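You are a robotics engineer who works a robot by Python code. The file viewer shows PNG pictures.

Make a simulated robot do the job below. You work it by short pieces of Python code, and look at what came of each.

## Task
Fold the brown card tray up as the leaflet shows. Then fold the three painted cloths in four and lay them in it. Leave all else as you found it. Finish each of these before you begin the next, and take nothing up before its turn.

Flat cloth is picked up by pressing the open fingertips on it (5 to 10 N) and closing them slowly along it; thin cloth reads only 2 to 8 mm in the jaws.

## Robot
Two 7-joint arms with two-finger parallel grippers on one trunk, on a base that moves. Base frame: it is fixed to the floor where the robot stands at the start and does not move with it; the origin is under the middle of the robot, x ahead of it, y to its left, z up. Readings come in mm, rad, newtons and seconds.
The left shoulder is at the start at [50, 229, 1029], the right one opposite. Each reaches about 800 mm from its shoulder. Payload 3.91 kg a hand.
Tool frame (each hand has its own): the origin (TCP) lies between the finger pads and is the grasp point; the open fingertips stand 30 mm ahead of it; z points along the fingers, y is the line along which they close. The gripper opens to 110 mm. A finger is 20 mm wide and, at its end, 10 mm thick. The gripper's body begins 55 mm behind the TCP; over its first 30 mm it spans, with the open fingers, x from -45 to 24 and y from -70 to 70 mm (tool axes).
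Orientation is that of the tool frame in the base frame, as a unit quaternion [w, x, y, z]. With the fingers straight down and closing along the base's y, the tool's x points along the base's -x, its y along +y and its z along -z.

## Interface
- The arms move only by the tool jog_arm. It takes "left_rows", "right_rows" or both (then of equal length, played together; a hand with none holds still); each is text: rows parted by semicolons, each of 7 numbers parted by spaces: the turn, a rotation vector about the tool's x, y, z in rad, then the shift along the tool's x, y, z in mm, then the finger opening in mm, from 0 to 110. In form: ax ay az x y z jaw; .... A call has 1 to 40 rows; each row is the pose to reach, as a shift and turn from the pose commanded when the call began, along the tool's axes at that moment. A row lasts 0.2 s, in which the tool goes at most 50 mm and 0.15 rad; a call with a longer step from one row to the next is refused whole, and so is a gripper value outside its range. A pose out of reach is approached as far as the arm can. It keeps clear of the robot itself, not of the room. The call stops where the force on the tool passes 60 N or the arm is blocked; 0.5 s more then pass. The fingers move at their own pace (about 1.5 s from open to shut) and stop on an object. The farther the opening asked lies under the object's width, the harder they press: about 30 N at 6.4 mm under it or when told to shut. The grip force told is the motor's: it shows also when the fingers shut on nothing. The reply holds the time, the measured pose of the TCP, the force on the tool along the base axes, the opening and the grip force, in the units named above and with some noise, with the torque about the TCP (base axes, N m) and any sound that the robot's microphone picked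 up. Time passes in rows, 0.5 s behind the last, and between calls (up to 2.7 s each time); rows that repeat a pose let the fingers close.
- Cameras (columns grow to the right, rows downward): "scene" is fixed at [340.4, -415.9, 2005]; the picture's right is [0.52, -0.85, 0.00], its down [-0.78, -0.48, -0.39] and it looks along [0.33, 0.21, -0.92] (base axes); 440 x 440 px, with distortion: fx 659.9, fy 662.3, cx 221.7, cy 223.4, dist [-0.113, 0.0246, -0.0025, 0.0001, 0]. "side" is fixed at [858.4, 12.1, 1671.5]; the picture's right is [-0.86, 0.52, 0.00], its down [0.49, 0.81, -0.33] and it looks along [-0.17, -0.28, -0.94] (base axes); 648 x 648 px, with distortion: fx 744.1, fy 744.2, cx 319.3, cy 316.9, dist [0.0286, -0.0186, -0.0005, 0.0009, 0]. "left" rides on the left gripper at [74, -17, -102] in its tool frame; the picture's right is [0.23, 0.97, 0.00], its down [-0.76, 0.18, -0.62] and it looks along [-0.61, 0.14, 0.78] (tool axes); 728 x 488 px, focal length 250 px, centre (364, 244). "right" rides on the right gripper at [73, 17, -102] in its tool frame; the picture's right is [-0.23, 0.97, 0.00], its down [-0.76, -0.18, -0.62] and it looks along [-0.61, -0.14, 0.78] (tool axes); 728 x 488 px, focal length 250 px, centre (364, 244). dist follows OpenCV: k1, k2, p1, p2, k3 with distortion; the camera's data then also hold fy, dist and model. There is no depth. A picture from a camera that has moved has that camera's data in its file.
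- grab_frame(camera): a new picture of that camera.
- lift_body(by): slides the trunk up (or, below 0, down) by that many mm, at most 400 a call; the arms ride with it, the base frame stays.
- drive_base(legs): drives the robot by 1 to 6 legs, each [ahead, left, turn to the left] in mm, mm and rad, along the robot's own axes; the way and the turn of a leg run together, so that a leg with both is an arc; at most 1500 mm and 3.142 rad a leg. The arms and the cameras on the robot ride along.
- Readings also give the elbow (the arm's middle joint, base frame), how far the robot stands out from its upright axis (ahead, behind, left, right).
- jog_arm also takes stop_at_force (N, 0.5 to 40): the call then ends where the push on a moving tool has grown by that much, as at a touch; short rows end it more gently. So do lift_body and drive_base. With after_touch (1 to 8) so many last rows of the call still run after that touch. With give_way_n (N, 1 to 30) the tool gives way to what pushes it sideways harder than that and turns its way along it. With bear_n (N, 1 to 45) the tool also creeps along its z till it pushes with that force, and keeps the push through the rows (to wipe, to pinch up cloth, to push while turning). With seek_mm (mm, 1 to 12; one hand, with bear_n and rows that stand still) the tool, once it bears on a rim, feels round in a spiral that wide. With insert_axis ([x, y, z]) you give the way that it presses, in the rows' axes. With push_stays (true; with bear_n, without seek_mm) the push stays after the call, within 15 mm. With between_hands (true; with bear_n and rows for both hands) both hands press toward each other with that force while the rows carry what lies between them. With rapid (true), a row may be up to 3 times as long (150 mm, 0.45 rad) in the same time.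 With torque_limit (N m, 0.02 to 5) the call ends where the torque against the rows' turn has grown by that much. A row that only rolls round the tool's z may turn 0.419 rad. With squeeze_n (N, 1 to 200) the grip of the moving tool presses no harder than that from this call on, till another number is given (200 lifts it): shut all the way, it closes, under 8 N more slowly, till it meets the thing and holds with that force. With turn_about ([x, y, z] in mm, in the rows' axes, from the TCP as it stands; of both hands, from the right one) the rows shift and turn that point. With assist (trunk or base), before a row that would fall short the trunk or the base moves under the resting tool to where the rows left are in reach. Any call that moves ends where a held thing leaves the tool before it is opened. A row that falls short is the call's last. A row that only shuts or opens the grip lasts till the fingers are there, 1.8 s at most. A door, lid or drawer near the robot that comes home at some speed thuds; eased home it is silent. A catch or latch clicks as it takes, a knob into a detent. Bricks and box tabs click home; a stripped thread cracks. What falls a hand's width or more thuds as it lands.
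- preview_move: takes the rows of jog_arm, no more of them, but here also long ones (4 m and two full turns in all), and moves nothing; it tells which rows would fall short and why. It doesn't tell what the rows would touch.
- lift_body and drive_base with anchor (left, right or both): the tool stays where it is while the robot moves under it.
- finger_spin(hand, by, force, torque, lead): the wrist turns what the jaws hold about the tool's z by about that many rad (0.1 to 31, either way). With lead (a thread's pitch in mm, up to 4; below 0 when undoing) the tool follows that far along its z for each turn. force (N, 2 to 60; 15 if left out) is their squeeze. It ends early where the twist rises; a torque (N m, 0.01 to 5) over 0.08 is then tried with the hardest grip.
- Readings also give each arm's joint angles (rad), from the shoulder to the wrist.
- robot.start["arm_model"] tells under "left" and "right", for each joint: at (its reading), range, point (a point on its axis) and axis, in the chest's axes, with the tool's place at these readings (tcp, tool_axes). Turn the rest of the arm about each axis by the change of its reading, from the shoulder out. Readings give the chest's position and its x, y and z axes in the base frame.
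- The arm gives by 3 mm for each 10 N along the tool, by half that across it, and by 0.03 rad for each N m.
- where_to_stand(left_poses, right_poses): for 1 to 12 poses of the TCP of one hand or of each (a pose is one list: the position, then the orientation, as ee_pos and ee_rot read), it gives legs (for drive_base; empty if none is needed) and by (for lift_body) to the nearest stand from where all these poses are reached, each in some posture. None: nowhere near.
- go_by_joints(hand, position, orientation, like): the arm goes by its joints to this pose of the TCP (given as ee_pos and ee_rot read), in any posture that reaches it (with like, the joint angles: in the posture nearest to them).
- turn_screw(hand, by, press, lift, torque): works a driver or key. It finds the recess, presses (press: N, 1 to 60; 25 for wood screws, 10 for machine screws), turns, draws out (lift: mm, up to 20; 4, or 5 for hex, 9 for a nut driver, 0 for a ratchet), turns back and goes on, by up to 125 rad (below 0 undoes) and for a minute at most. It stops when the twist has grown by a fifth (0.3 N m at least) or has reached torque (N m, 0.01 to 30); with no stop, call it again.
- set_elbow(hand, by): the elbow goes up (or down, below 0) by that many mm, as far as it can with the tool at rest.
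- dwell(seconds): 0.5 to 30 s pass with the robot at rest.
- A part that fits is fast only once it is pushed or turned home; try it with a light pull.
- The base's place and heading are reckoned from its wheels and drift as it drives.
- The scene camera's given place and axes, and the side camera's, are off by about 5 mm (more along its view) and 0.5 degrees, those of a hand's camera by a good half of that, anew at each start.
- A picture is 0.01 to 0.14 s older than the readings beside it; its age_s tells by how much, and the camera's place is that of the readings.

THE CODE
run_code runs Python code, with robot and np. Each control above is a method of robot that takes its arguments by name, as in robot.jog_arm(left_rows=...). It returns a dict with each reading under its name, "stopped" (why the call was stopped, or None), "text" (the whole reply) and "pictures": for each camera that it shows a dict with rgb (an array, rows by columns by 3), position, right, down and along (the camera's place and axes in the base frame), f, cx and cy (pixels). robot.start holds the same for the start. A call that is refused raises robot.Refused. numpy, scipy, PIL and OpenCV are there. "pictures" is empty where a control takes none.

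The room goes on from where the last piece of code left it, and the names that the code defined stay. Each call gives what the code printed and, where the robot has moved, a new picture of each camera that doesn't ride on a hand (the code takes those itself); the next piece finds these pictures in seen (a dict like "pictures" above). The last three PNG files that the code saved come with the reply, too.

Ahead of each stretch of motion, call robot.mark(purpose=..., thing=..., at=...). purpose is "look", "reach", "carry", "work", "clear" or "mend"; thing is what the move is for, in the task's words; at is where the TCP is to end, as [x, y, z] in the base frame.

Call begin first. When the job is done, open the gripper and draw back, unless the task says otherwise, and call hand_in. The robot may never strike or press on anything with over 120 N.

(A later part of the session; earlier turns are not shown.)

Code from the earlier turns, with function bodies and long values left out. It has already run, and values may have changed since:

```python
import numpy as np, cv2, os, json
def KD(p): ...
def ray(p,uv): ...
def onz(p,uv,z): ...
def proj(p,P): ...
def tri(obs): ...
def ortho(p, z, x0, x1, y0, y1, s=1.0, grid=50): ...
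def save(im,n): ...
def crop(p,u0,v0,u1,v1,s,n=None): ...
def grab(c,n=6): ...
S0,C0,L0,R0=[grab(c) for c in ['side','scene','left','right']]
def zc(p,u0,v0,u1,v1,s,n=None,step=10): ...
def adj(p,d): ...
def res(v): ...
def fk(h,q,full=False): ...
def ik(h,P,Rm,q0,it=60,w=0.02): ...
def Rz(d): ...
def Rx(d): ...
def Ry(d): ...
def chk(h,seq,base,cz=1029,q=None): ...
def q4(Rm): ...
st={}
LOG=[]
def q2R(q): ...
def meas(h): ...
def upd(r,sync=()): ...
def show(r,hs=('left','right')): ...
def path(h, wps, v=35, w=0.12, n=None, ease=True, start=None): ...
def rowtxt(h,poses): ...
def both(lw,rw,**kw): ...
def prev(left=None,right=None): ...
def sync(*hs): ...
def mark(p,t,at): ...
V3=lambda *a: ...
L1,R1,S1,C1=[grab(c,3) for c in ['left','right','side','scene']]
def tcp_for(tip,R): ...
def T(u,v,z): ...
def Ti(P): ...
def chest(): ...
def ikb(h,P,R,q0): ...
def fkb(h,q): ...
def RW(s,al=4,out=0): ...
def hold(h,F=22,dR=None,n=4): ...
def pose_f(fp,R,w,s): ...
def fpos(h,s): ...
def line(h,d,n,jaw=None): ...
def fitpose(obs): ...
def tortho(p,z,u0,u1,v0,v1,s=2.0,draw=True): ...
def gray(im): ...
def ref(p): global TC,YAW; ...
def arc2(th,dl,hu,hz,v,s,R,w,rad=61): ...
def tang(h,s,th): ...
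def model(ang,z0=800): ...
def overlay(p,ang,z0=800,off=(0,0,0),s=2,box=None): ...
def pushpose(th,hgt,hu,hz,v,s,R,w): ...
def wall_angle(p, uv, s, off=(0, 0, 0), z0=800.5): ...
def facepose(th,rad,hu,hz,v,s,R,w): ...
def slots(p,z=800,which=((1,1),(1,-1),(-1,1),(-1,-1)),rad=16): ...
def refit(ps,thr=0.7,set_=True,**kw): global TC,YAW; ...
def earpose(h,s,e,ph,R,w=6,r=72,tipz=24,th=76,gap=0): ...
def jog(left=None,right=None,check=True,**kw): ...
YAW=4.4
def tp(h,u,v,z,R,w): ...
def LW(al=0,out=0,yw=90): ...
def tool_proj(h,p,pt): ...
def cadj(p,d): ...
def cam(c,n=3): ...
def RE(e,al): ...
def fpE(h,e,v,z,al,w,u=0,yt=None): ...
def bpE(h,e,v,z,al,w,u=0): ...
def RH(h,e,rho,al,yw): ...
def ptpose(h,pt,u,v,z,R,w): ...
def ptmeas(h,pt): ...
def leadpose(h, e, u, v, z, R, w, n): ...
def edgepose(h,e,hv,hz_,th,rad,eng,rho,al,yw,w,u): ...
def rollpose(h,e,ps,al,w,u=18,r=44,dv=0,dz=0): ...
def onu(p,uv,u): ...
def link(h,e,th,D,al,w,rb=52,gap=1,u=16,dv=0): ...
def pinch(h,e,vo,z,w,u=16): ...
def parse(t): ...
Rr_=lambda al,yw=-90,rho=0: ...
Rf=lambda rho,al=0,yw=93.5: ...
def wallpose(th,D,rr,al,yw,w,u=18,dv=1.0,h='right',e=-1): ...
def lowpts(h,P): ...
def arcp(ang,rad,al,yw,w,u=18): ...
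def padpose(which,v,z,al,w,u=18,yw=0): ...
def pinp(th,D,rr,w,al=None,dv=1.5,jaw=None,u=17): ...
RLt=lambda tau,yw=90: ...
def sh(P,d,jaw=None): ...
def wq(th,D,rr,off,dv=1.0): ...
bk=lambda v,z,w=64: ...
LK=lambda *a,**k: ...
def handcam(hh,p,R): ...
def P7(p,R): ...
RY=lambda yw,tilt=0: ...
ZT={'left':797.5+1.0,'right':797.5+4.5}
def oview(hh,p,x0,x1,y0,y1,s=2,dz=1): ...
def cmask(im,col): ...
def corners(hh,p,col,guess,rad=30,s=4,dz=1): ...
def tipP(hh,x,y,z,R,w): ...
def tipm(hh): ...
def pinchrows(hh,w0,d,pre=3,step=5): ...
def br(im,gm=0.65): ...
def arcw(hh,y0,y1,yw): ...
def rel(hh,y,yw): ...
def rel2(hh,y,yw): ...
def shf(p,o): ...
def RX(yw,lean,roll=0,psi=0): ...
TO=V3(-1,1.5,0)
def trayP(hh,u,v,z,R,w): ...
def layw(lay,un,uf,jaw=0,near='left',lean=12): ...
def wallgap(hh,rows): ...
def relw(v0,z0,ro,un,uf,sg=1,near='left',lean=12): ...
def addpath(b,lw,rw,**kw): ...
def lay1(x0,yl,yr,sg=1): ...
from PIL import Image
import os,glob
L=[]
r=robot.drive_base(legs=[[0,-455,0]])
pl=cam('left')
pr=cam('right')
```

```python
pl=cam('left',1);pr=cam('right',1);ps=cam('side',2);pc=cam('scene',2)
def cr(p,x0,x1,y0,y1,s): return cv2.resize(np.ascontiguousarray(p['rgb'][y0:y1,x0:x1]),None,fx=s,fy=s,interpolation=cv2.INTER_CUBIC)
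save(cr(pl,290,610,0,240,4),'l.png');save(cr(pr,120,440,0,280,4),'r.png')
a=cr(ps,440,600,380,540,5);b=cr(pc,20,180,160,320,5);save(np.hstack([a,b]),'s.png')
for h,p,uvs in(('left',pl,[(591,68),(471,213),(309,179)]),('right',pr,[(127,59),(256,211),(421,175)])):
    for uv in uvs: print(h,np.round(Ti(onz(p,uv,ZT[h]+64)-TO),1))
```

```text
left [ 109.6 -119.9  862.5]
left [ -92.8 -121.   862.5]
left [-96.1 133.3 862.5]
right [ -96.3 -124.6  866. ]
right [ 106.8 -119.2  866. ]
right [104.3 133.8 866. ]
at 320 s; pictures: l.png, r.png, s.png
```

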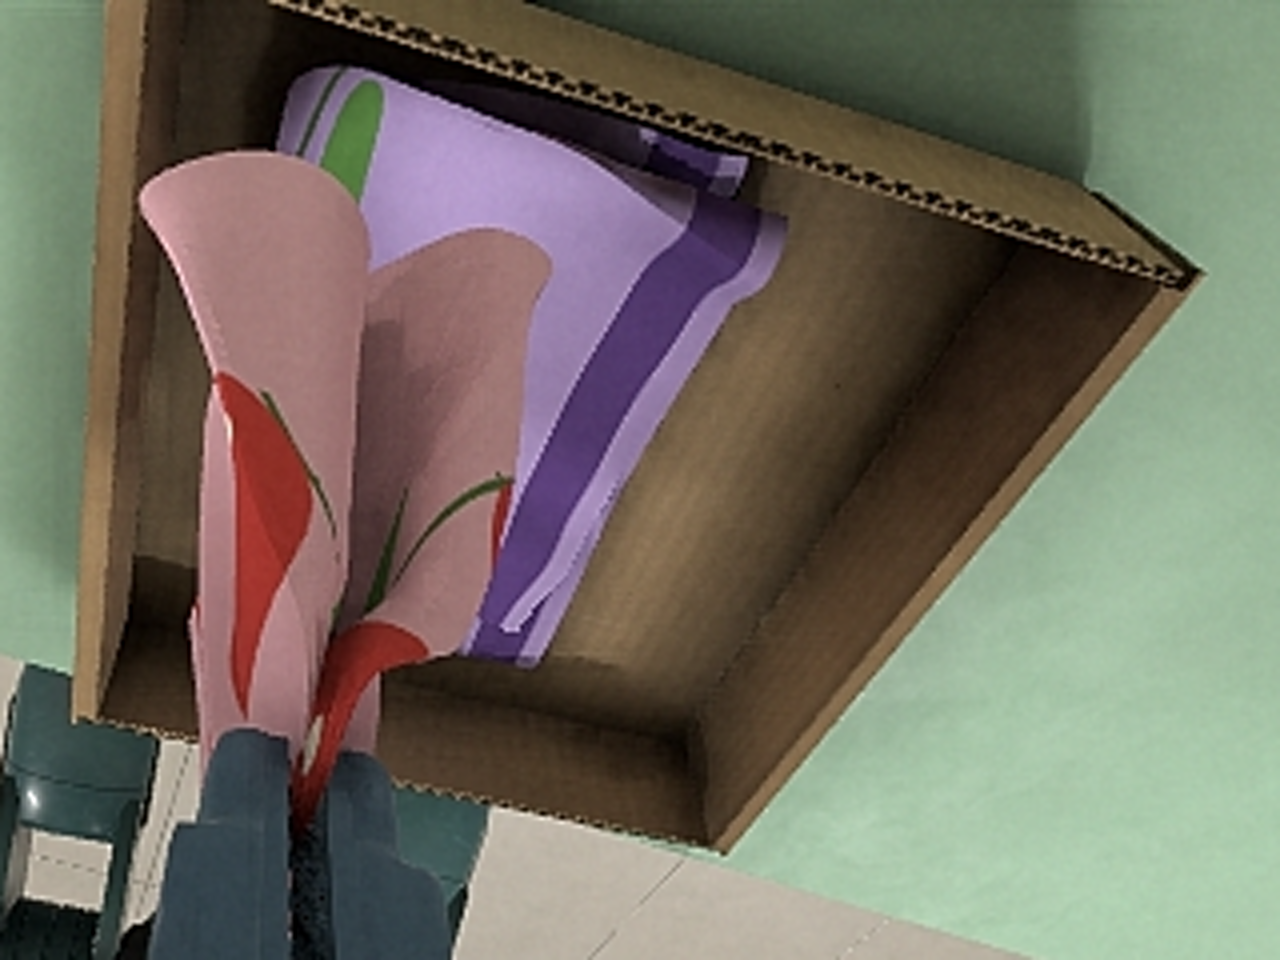

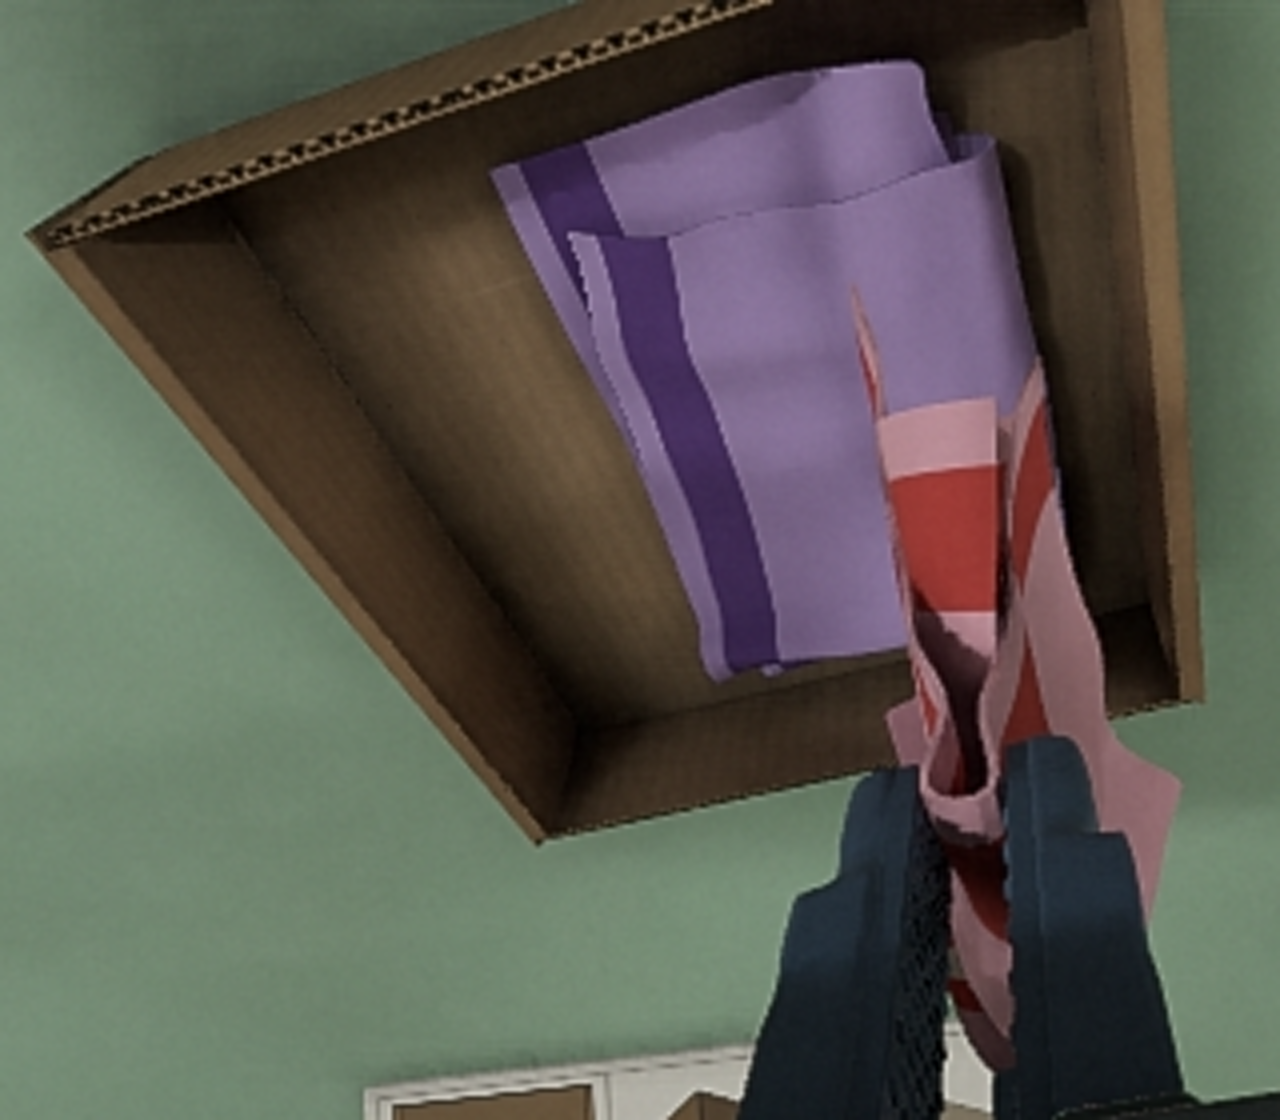

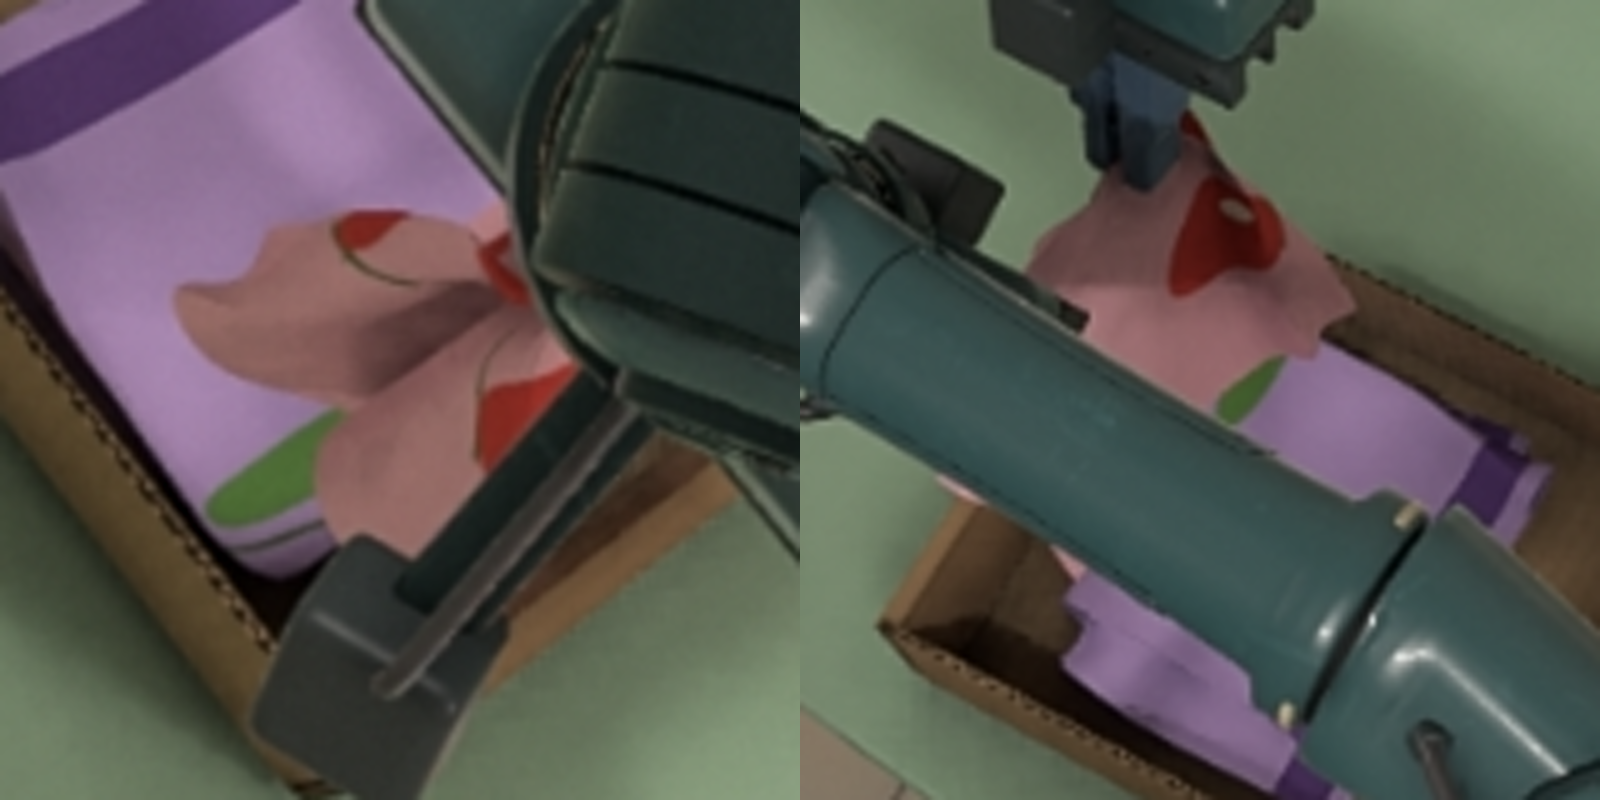

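```python
TO_old=TO.copy();TO=TO+Rz(YAW)@V3(6,6,0);print(TO)
for h in('left','right'): print(h,np.round(Ti(tipm(h)-TO),1))
PL=shf(pl,TO+[0,0,1]);PR=shf(pr,TO+[0,0,4.5])
def tt(obs):
    X,res=tri(obs);q=Ti(X);q[2]-=800;return np.round(q,1),res
print('far -v leg',tt([(PL,(426,65.5)),(ps,(475.6,439))]),tt([(PL,(426,65.5)),(pc,(131,221))]),tt([(PL,(426,65.5)),(pc,(123,231))]),tt([(ps,(475.6,439)),(pc,(123,231))]),tt([(ps,(475.6,439)),(pc,(131,221))]))
print('far -v leg R',tt([(PR,(342,178)),(PL,(426,65.5))]),tt([(PR,(342,178)),(pc,(123,231))]),tt([(PR,(342,178)),(pc,(131,221))]))
print('far +v leg',tt([(PL,(325,49)),(PR,(415,195.5))]))
print('near -v',tt([(PR,(333.3,71.8)),(pc,(75,275.6))]),'near +v',tt([(PR,(379.5,88.8)),(PL,(338,152))]))
for z in (80,100,120): print(z,np.round(Ti(onz(PR,(333.3,71.8),800+z)),1),np.round(Ti(onz(PR,(379.5,88.8),800+z)),1))
```

```text
[4.53588623 7.93070475 0.        ]
left [ 43.   66.9 240.7]
right [-35.6  66.2 240.9]
far -v leg (array([74.6, 28.4, 83.7]), [0.6, 0.6]) (array([78.2, 29. , 93.6]), [2.1, 2.1]) (array([66.3, 31.5, 74.5]), [7.3, 7.3]) (array([66.8, 33.7, 66.6]), [6.6, 6.6]) (array([78.7, 27.8, 95. ]), [0.9, 0.9])
far -v leg R (array([69.7, 23.3, 68.1]), [1.7, 1.7]) (array([53.6, 28.4, 93.6]), [2.7, 2.7]) (array([77.5, 27.4, 72.2]), [10.4, 10.4])
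far +v leg (array([ 76.2, 111.3, 122.5]), [1.6, 1.6])
near -v (array([-63.5,  54.3, 113.4]), [1.8, 1.8]) near +v (array([-32.6,  90.5,  83.8]), [1.8, 1.8])
80 [-55.   49.9 880. ] [-31.1  88.8 880. ]
100 [-61.2  52.3 900. ] [-39.1  88.2 900. ]
120 [-67.4  54.7 920. ] [-47.1  87.6 920. ]
at 320 s; pictures: none, as the robot has not moved
```

```python
def fgap(hh,rows):
    m=1e9
    for p,R,w in rows:
        pts=[V3(x,s*(w/2+(10 if z>12 else 18)),z) for x in(-10,10) for s in(-1,1) for z in(30,20,12,0,-10,-20,-30,-45)]
        Q=np.array([Ti(p+R@c-TO) for c in pts]);Q[:,2]-=ZT[hh]+2.5
        g=np.minimum(103.5-np.abs(Q[:,0]),121.5-np.abs(Q[:,1]))
        g=np.where(Q[:,2]>66,np.hypot(np.maximum(g,0),Q[:,2]-66),g)
        m=min(m,g.min())
    return round(m,1)
UN,UF=-36,42.6
lay=[(68,200,0),(79,177,0),(76,164,0),(54,154,-2),(28,141,-4)]
W=layw(lay,UN,UF,near='right',lean=15)
b=both(W['left'],W['right'],v=18)
print(len(b['left']),[ (wallgap(h,b[h]),fgap(h,b[h])) for h in b])
W2=layw([(-10,112,-7),(-48,72,-9),(-74,40,-9),(-85,22,-8)],UN,UF,near='right',lean=15)
bb=addpath({k:list(v) for k,v in b.items()},W2['left'],W2['right'],v=20)
print(robot.preview_move(left_rows=rowtxt('left',bb['left']),right_rows=rowtxt('right',bb['right']))['text'][:400],[ (wallgap(h,bb[h]),fgap(h,bb[h])) for h in b])
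mark('carry','pink cloth',W2['right'][-1][0])
r=jog(**b);show(r)
pl=cam('left',1);pr=cam('right',1)
save(cr(pl,200,620,0,300,3),'l.png');save(cr(pr,120,540,0,300,3),'r.png')
```

```text
9 [(np.float64(151.5), np.float64(88.1)), (np.float64(152.3), np.float64(92.1))]
every row is in reach [(np.float64(26.9), np.float64(12.2)), (np.float64(26.9), np.float64(12.2))]
t=322.1 stop=None ["left joints allow a turn about the tool's z of: [4.189, -2.269]", "right joints allow a turn about the tool's z of: [5.236, -1.396]", 'stops so far: 1, the hardest at 68 N']
  left p=[628.0, -11.5, 971.0] F=[-1.0, -0.3, -0.1] T=[0.0, -0.11, -0.03] w=3.4 g=30.1 q=[1.98, 0.18, -1.81, 1.23, -0.94, 1.75, 1.09]
  right p=[533.7, -19.0, 974.3] F=[0.2, -0.2, 0.2] T=[0.03, 0.03, -0.01] w=10.9 g=23.2 q=[1.95, 0.26, -1.51, 1.93, -1.44, 1.54, -1.52]
t=322.1 stop=None ["left joints allow a turn about the tool's z of: [4.189, -2.269]", "right joints allow a turn about the tool's z of: [5.236, -1.396]", 'stops so far: 1, the hardest at 68 N']
  left p=[628.0, -11.5, 971.0] F=[-1.0, -0.3, -0.1] T=[0.0, -0.11, -0.03] w=3.4 g=30.1 q=[1.98, 0.18, -1.81, 1.23, -0.94, 1.75, 1.09]
  right p=[533.7, -19.0, 974.3] F=[0.2, -0.2, 0.2] T=[0.03, 0.03, -0.01] w=10.9 g=23.2 q=[1.95, 0.26, -1.51, 1.93, -1.44, 1.54, -1.52]
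at 322 s; pictures: scene, side, l.png, r.png
```

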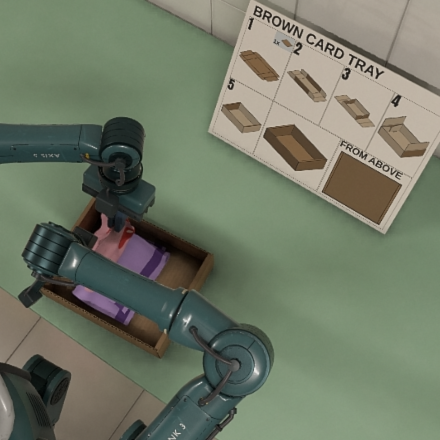

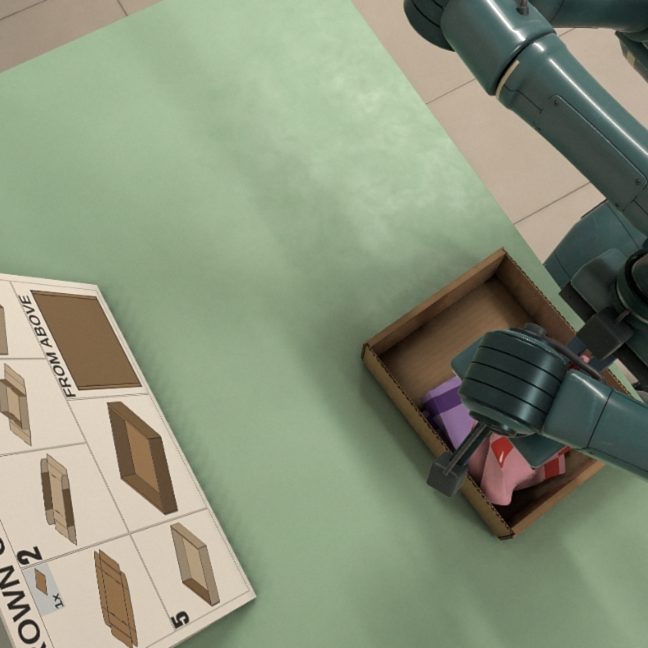

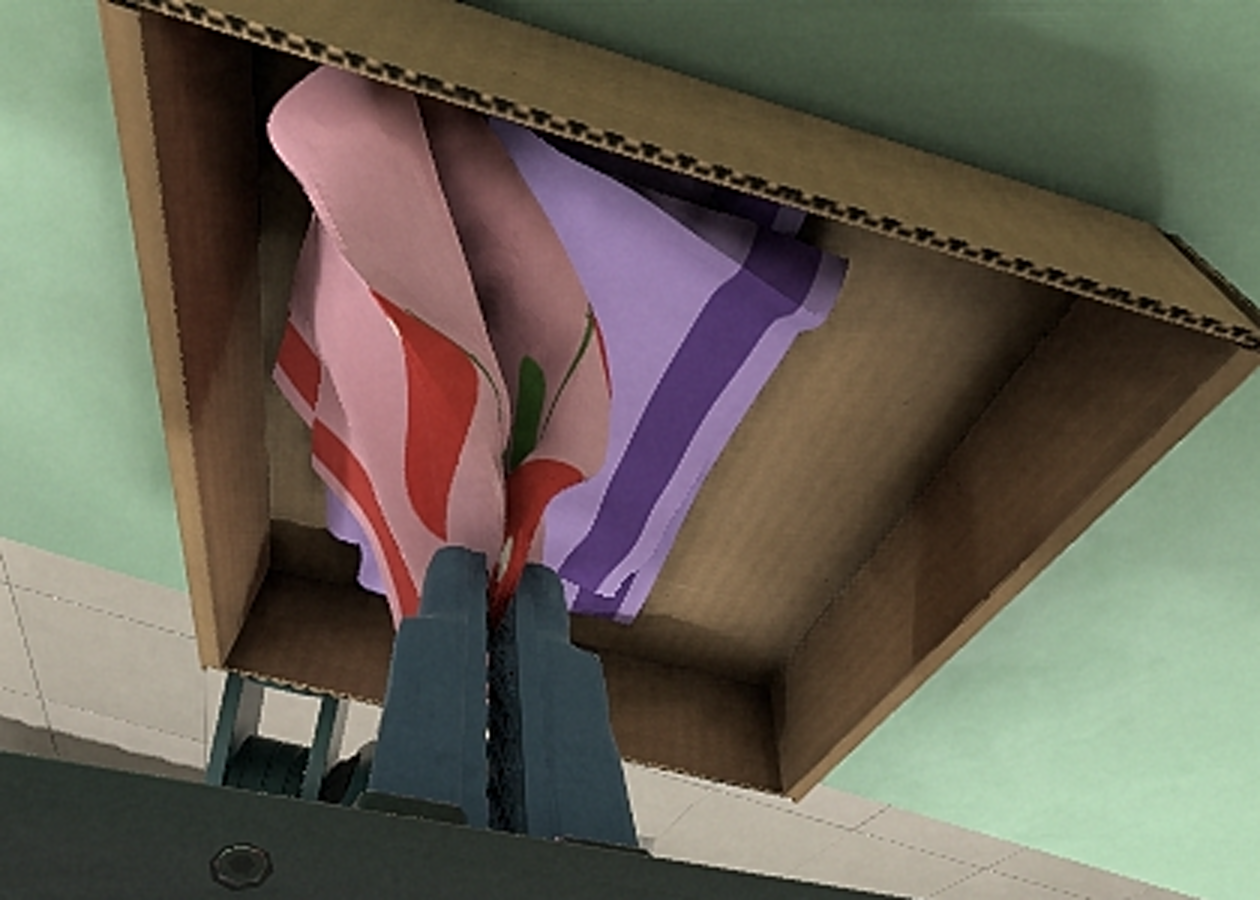

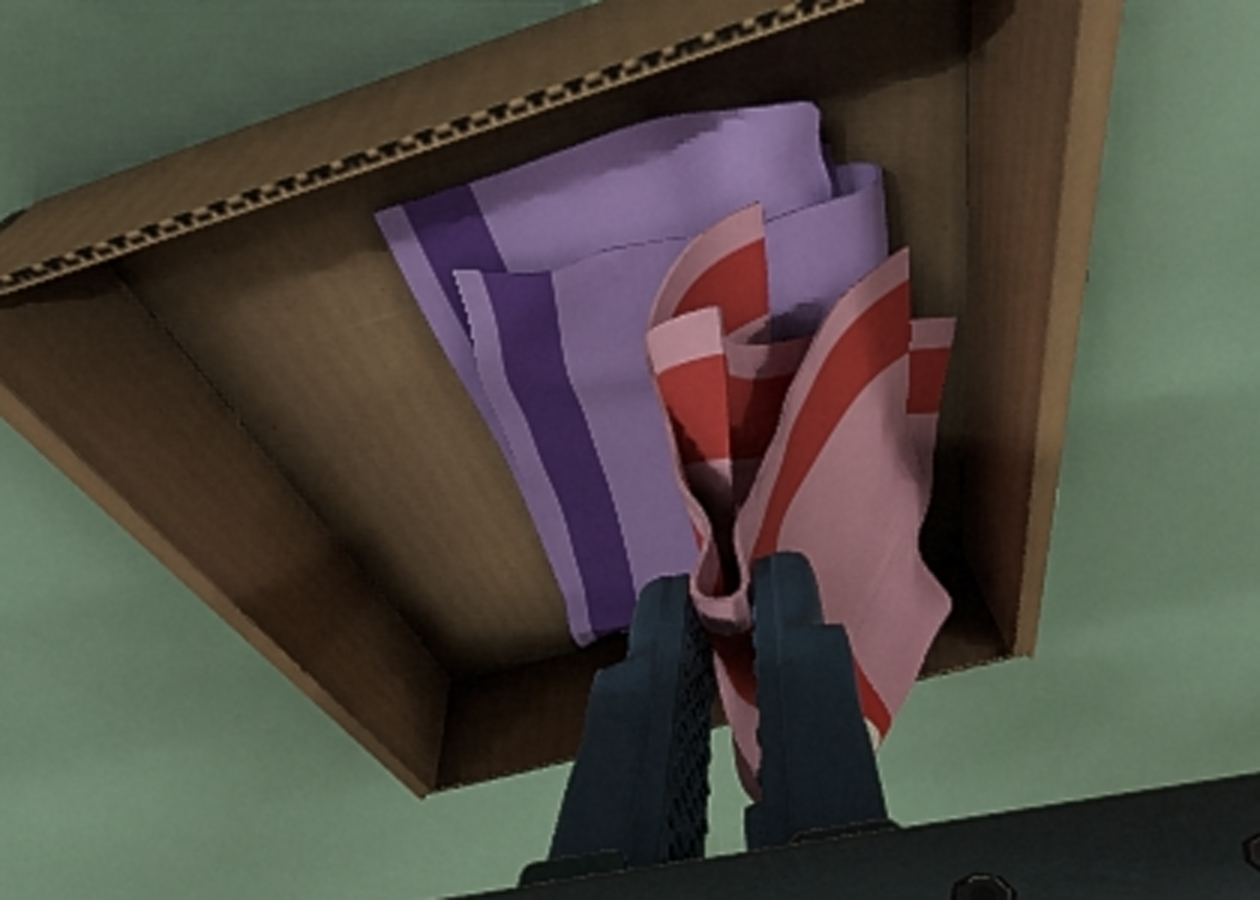

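```python
PL=shf(pl,TO+[0,0,1]);PR=shf(pr,TO+[0,0,4.5])
print('outer +v',tt([(PR,(422.7,82.3)),(PL,(304.3,155))]))
print('inner +v',tt([(PR,(438.3,106)),(PL,(291.3,124))]))
print('far +v tube',tt([(PR,(437,202)),(PL,(289,42))]))
for z in(10,20,35,50): print(z,np.round(Ti(onz(PR,(374,67.7),800+z)),1),np.round(Ti(onz(PR,(363,114),800+z)),1))
ps=cam('side',2);pc=cam('scene',2);pr=cam('right',2)
a=cr(ps,440,600,400,560,5);b_=cr(pc,50,210,180,340,5);save(np.hstack([a,b_]),'s.png')
save(cr(pr,310,460,50,230,6),'r.png')
```

```text
outer +v (array([-35.1,  97.8,   7.6]), [1.5, 1.5])
inner +v (array([ -6.6, 114.3,   0.6]), [1.6, 1.6])
far +v tube (array([ 79.1, 101.2,  45.4]), [1.7, 1.7])
10 [-57.9  56.  810. ] [-24.1  39.  810. ]
20 [-61.3  55.1 820. ] [-28.9  38.9 820. ]
35 [-66.4  53.9 835. ] [-36.1  38.7 835. ]
50 [-71.5  52.6 850. ] [-43.4  38.5 850. ]
at 322 s; pictures: s.png, r.png
```

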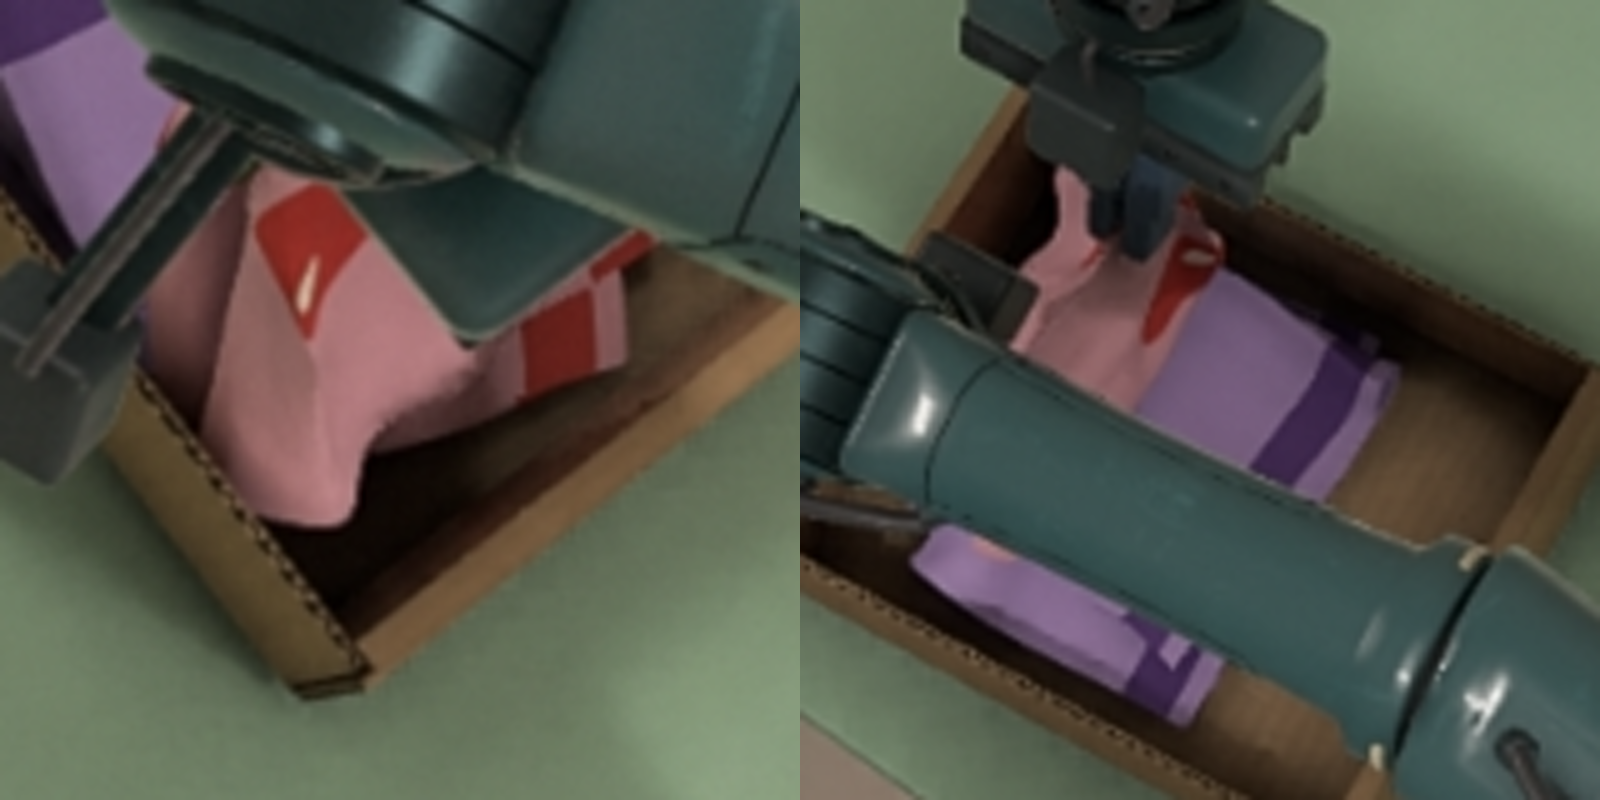

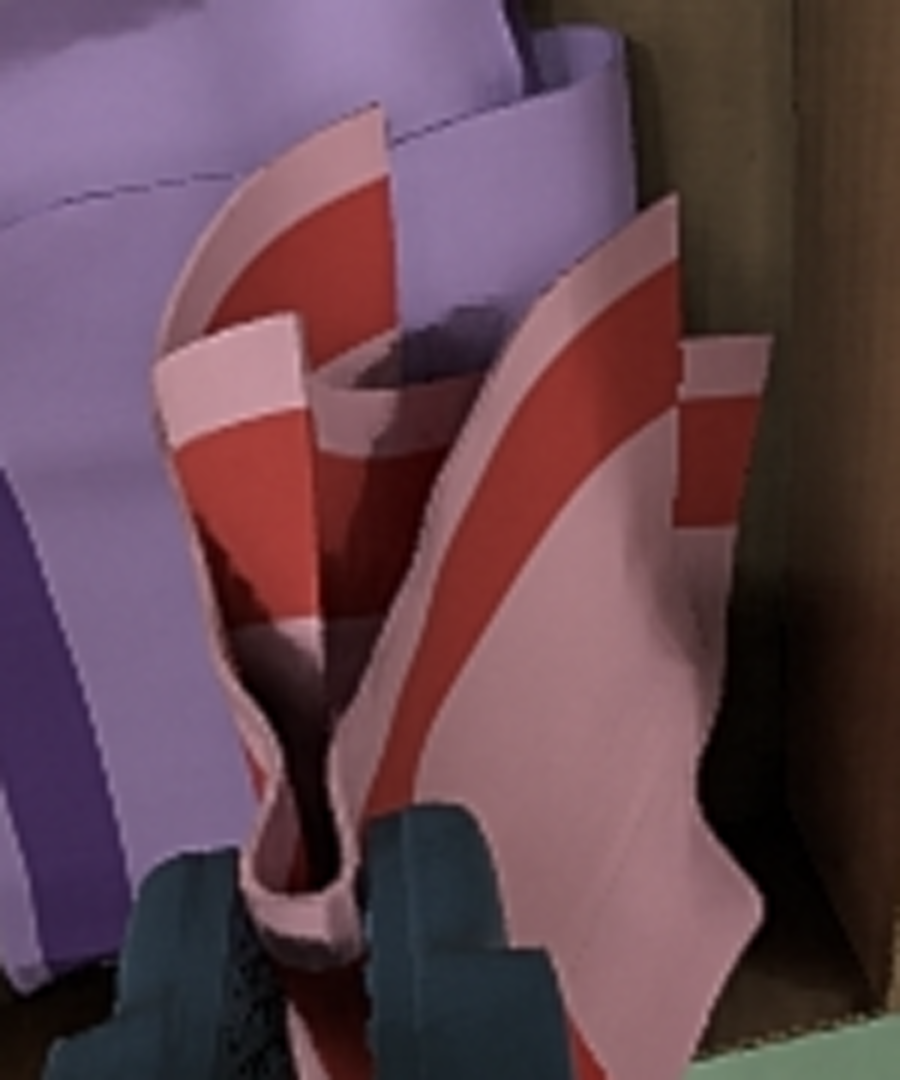

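```python
import re
for t in LOG:
    d=dict(l.split(': ',1) for l in t.split('\n') if ': ' in l)
    if float(d.get('time',0))>170:
        print(d['time'],d.get('left_ee_pos'),d.get('left_grip_width'),d.get('left_finger_force'),'|',d.get('right_ee_pos'),d.get('right_grip_width'),d.get('right_finger_force'))
for nm,uv in(('a',(515,201)),('b',(701.5,250.5))): print(np.round(onz(L0,uv,798),1))
for nm,uv in(('c',(514,263.5)),('d',(671,300))): print(np.round(onz(L1,uv,798),1))
```

```text
170.8 [569.4, -4.2, 834.9] 50.0 0.1 | [609.9, -318.0, 884.7] 64.4 0.1
171.8 [569.4, -4.2, 831.9] 50.2 0.3 | [609.0, -318.1, 885.1] 64.4 0.0
175.0 [569.4, -4.3, 831.9] 50.2 0.0 | [600.9, -218.7, 927.0] 64.4 0.1
177.5 [569.4, -4.3, 831.9] 50.2 0.1 | [597.5, -174.8, 899.7] 59.0 0.5
179.6 [569.4, -4.3, 831.9] 50.2 0.1 | [596.2, -164.9, 876.1] 29.9 6.5
180.8 [569.4, -4.2, 831.9] 50.2 0.3 | [596.7, -161.5, 875.3] 33.4 1.3
183.0 [569.4, -4.3, 831.9] 50.2 0.7 | [598.4, -158.9, 840.6] 32.2 2.7
184.9 [569.5, -4.9, 832.2] 50.2 0.1 | [599.0, -169.8, 840.7] 8.8 27.9
186.4 [569.5, -4.9, 832.2] 50.2 0.4 | [587.4, -167.4, 909.5] 0.0 20.5
188.6 [569.5, -4.9, 832.2] 50.2 0.4 | [587.2, -167.8, 899.2] 0.0 19.8
192.1 [714.7, -45.9, 940.4] 31.1 0.1 | [715.2, -296.8, 940.6] 30.5 0.0
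195.8 [782.2, -417.6, 939.9] 31.1 0.1 | [782.3, -668.8, 940.4] 30.5 0.0
197.4 [833.9, -406.7, 831.9] 31.1 0.0 | [833.5, -658.7, 835.8] 30.5 0.1
199.4 [819.9, -407.7, 829.7] 8.6 19.0 | [819.3, -657.9, 834.4] 0.0 1.8
199.9 [819.8, -407.6, 829.8] 8.6 18.7 | [819.3, -657.9, 834.4] 0.0 2.3
201.4 [815.2, -407.0, 846.4] 59.5 0.1 | [815.1, -659.0, 849.9] 59.8 0.1
202.4 [814.9, -410.7, 832.3] 59.5 0.1 | [812.9, -657.6, 836.3] 59.8 0.0
205.2 [786.8, -411.4, 829.7] 3.0 7.2 | [785.5, -656.8, 834.1] 3.4 11.4
208.5 [599.8, -411.8, 843.0] 2.5 29.6 | [600.5, -660.9, 848.0] 3.0 30.0
209.9 [576.4, -414.3, 846.8] 43.6 0.1 | [575.6, -664.5, 850.6] 44.4 0.0
211.8 [541.3, -414.2, 902.1] 28.3 0.0 | [540.5, -663.9, 906.2] 28.4 0.1
216.8 [526.1, -470.4, 867.8] 71.3 0.0 | [526.1, -632.2, 873.0] 71.4 0.0
220.1 [604.5, -434.5, 833.4] 39.8 0.0 | [590.4, -672.8, 838.7] 41.9 0.1
222.4 [586.1, -434.8, 830.8] 3.1 29.9 | [573.2, -671.6, 834.2] 11.4 21.0
224.5 [570.2, -434.2, 985.8] 3.0 29.8 | [569.3, -671.7, 989.3] 2.6 30.1
230.2 [722.4, -433.0, 912.2] 44.2 0.1 | [722.4, -672.2, 915.4] 44.5 0.1
233.4 [598.7, -555.8, 835.5] 68.5 0.0 | [712.7, -551.2, 841.7] 70.3 0.1
238.1 [599.8, -555.9, 832.0] 9.0 21.1 | [710.1, -551.1, 835.9] 3.5 29.6
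240.5 [600.1, -534.8, 1038.9] 3.8 30.4 | [710.9, -527.3, 1042.7] 3.4 29.7
245.8 [518.0, -156.8, 1039.4] 3.8 29.9 | [628.9, -148.6, 1042.5] 3.4 30.4
250.4 [517.6, 19.9, 847.0] 3.8 30.0 | [627.7, 27.9, 849.4] 3.4 30.0
254.6 [559.9, 70.9, 978.7] 69.4 0.2 | [559.2, -212.4, 982.5] 70.1 0.1
258.1 [519.2, 30.8, 843.3] 32.9 0.1 | [634.0, 33.9, 848.4] 33.1 0.0
260.7 [521.9, 19.0, 839.8] 3.4 29.4 | [632.2, 22.3, 840.0] 4.2 29.6
263.4 [530.9, -106.5, 993.8] 3.4 29.7 | [639.3, -97.8, 997.0] 4.0 28.9
270.2 [519.5, 25.8, 847.9] 3.4 30.5 | [630.7, 33.5, 851.3] 4.0 28.4
274.4 [559.2, 69.8, 977.9] 70.2 0.2 | [560.1, -212.2, 982.3] 70.3 0.1
279.0 [560.4, 551.3, 977.7] 70.2 0.0 | [562.4, 269.9, 982.1] 70.3 0.1
280.7 [596.5, 557.3, 832.2] 70.2 0.1 | [589.2, 266.8, 837.1] 70.3 0.0
285.3 [596.6, 556.3, 829.4] 2.8 30.0 | [589.5, 267.2, 833.7] 3.5 24.1
287.4 [514.8, 555.9, 970.6] 2.6 30.3 | [514.7, 267.9, 974.0] 3.5 24.5
292.5 [669.9, 556.8, 915.2] 52.3 0.0 | [669.0, 267.7, 920.6] 52.4 0.1
295.7 [590.9, 587.1, 830.6] 0.0 23.1 | [547.3, 399.4, 836.2] 30.4 0.1
297.5 [565.4, 578.9, 829.7] 0.0 23.6 | [546.6, 399.2, 834.6] 30.4 0.0
298.8 [590.9, 586.8, 829.4] 0.0 24.0 | [546.5, 399.2, 834.6] 30.4 0.0
301.4 [671.2, 424.2, 869.1] 64.4 0.0 | [575.8, 419.3, 871.2] 62.9 0.0
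302.6 [673.4, 421.7, 836.8] 64.4 0.0 | [571.3, 420.1, 839.7] 62.9 0.0
308.0 [669.7, 422.1, 831.5] 3.4 30.4 | [574.3, 420.7, 835.4] 11.0 23.7
310.8 [623.7, 485.9, 1068.4] 3.4 29.8 | [530.1, 477.0, 1072.2] 10.9 23.8
316.4 [625.0, 29.1, 1068.2] 3.4 30.0 | [531.5, 21.2, 1071.9] 10.9 23.8
322.1 [628.0, -11.5, 971.0] 3.4 30.1 | [533.7, -19.0, 974.3] 10.9 23.2
[445.3 268.1 798. ]
[454.6 585.8 798. ]
[717.  256.1 798. ]
[730.5 578.4 798. ]
at 322 s; pictures: none, as the robot has not moved
```

```python
for uv in[(336,111),(360,102),(348,120),(355,153)]:
    c,d=ray(PR,uv)
    print([np.round(Ti(c+d*D)-[0,0,800],1).tolist() for D in(160,178)])
print(np.round(Ti(tipm('right')-TO),1))
wps=[trayP('right',u,v,z,RX(0,ln,2,YAW),j) for u,v,z,ln,j in[(-34,28,124,26,0),(-31,28,113,31,8),(-28,28,105,34,32),(-19,28,89,35,42)]]
rows=path('right',wps,v=12,w=0.09)
print(len(rows),wallgap('right',rows),robot.preview_move(right_rows=rowtxt('right',rows))['text'][:300])
```

```text
[[-74.0, 23.5, 101.5], [-66.7, 22.1, 85.1]]
[[-74.7, 37.7, 100.7], [-67.5, 37.9, 84.2]]
[[-68.4, 28.8, 103.8], [-60.5, 28.0, 87.6]]
[[-52.6, 28.0, 112.7], [-42.9, 27.1, 97.6]]
[-36.1  27.7 143.4]
8 82.7 every row is in reach
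at 322 s; pictures: scene, side
```

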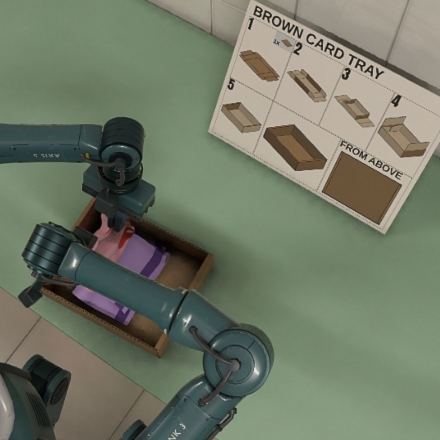

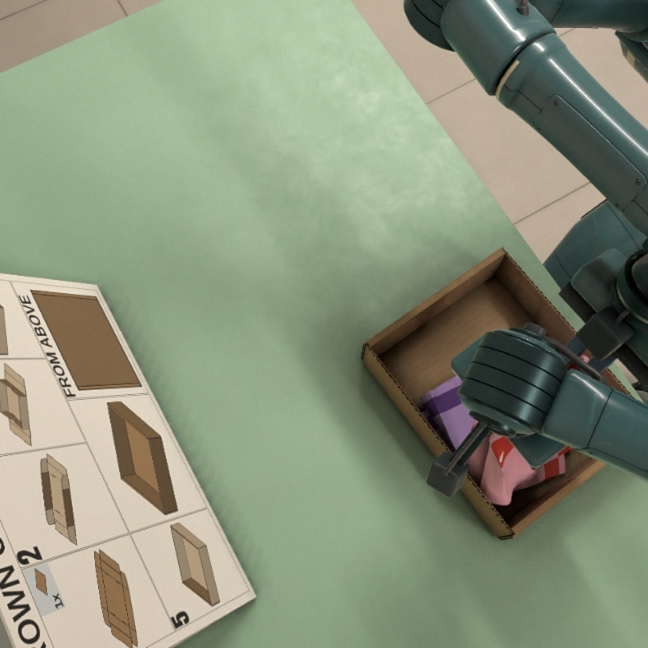

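```python
PR0=PR
mark('mend','pink cloth',wps[-1][0])
rows=path('right',[trayP('right',u,v,z,RX(0,ln,2,YAW),j) for u,v,z,ln,j in[(-35,28.5,128,23,0),(-31.5,29,114,31,0)]],v=12,w=0.09)
r=jog(right=rows)
pr=cam('right',1);pl=cam('left',1)
save(cr(pr,290,490,30,240,5),'r.png');save(cr(pl,260,460,0,220,5),'l.png')
```

```text
t=323.5 stop=None ["right joints allow a turn about the tool's z of: [4.363, -1.745]", 'stops so far: 1, the hardest at 68 N']
  right p=[530.7, -16.3, 944.6] F=[0.5, -0.3, 0.7] T=[0.04, 0.0, 0.01] w=10.9 g=22.9 q=[1.99, 0.22, -1.64, 2.11, -1.74, 1.49, -1.28]
at 324 s; pictures: scene, side, r.png, l.png
```

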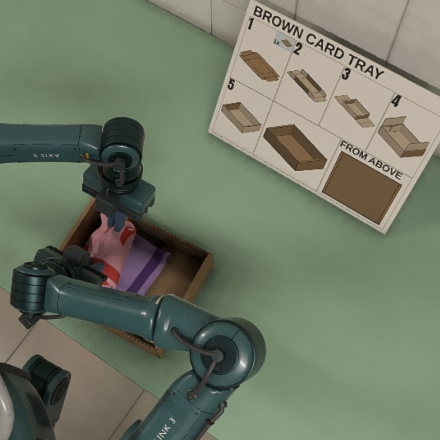

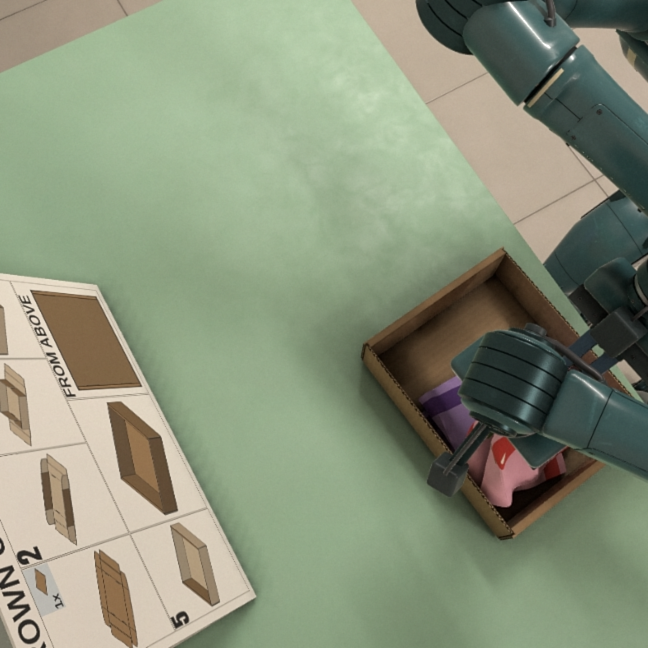

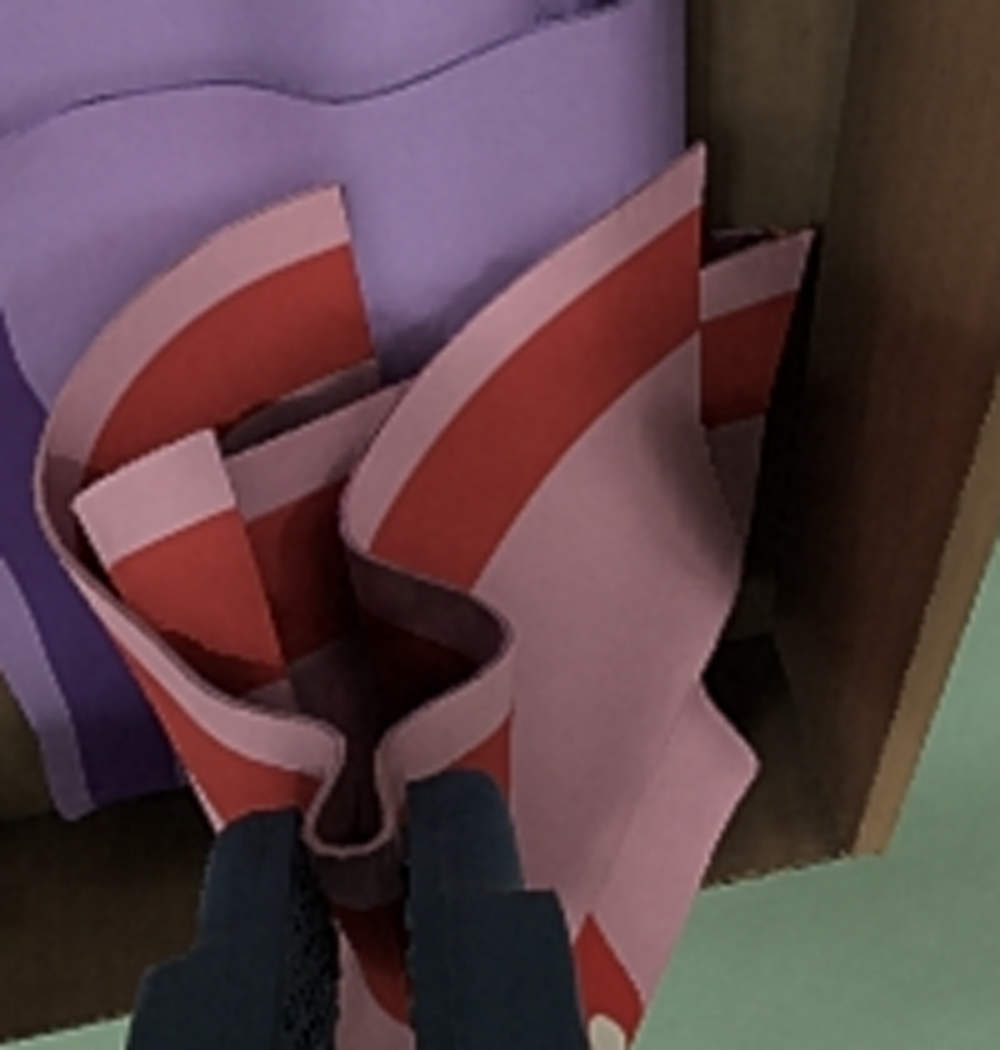

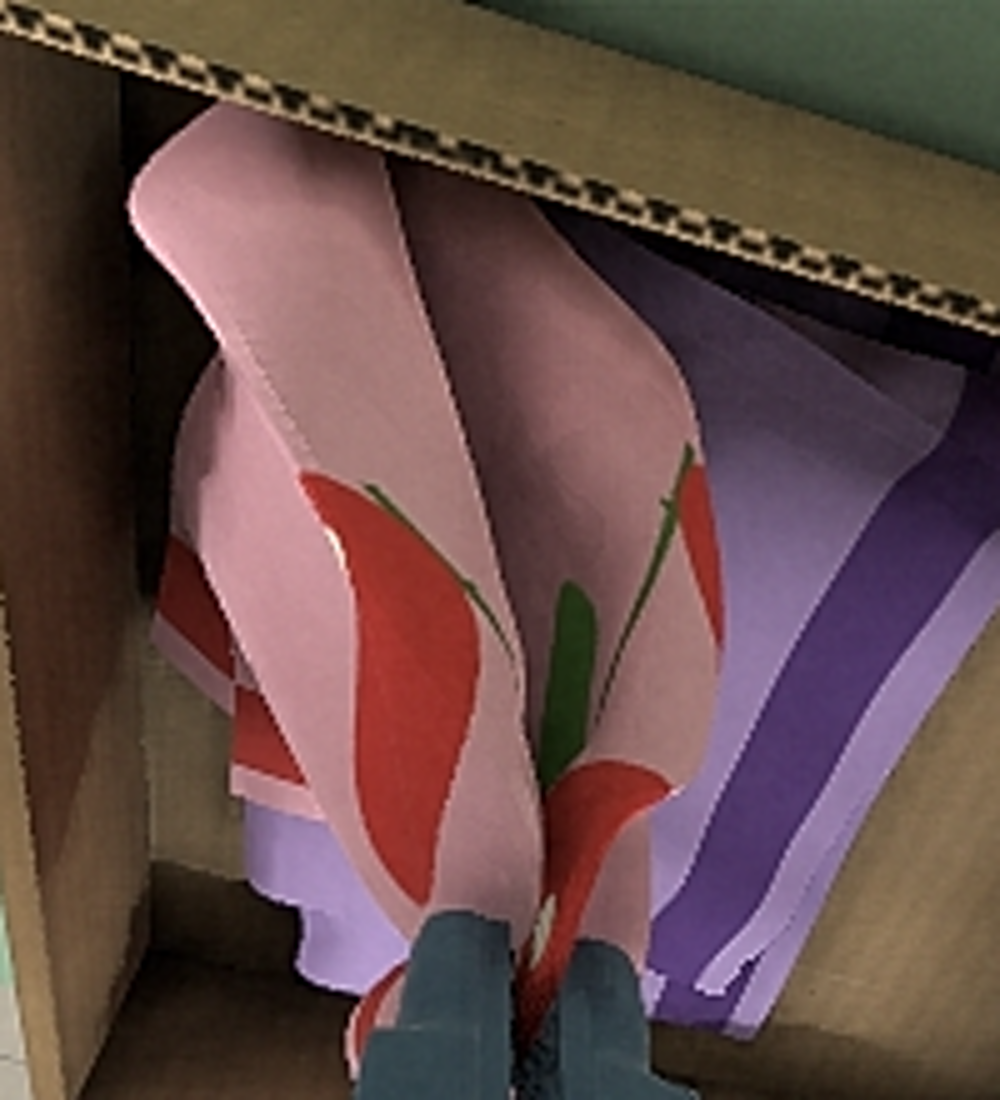

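```python
PR=shf(pr,TO+[0,0,4.5])
def ang(p,a,b): return np.arccos(ray(p,a)[1]@ray(p,b)[1])
print('cam',np.round(Ti(PR['position'])-[0,0,800],1))
pts={'hemL':(305,129),'hemR':(333,116),'s0R':(337,131.5),'s1R':(347,165.5),'s0L':(312.5,144)}
print('stripe ang',ang(PR,pts['s0R'],pts['s1R']),'margin',ang(PR,pts['hemR'],pts['s0R']),'width',ang(PR,pts['hemL'],pts['hemR']))
print('ref stripe on floor',ang(PR,(358,79),(364,101)), [np.round(Ti(onz(PR,uv,815)),1) for uv in[(358,67),(359.5,78.5),(364.5,101.5)]])
for k,uv in pts.items():
    c,d=ray(PR,uv);print(k,[np.round(Ti(c+d*D)-[0,0,800],1).tolist() for D in(130,150,170)])
ps=cam('side',2);pc=cam('scene',3)
save(cr(pc,60,180,195,315,8),'s.png')
g=cr(pr,290,470,50,230,6).astype(float)/255;save((255*g**0.55).astype(np.uint8),'r.png')
```

```text
cam [-158.6   41.6  188.4]
stripe ang 0.12275552410447839 margin 0.051411880077297994 width 0.10938209010364845
ref stripe on floor 0.06683676477942462 [array([-42.6,  41.1, 815. ]), array([-34.5,  40.4, 815. ]), array([-15.5,  40.4, 815. ])]
hemL [[-75.0, 11.6, 93.5], [-62.1, 7.0, 78.9], [-49.2, 2.4, 64.3]]
hemR [[-74.9, 25.5, 90.3], [-62.0, 23.0, 75.2], [-49.1, 20.5, 60.1]]
s0R [[-69.9, 25.4, 94.7], [-56.3, 22.9, 80.3], [-42.6, 20.4, 65.9]]
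s1R [[-59.0, 25.9, 106.4], [-43.7, 23.5, 93.7], [-28.3, 21.1, 81.1]]
s0L [[-69.7, 12.8, 98.0], [-56.0, 8.4, 84.1], [-42.3, 4.0, 70.2]]
at 324 s; pictures: s.png, r.png
```

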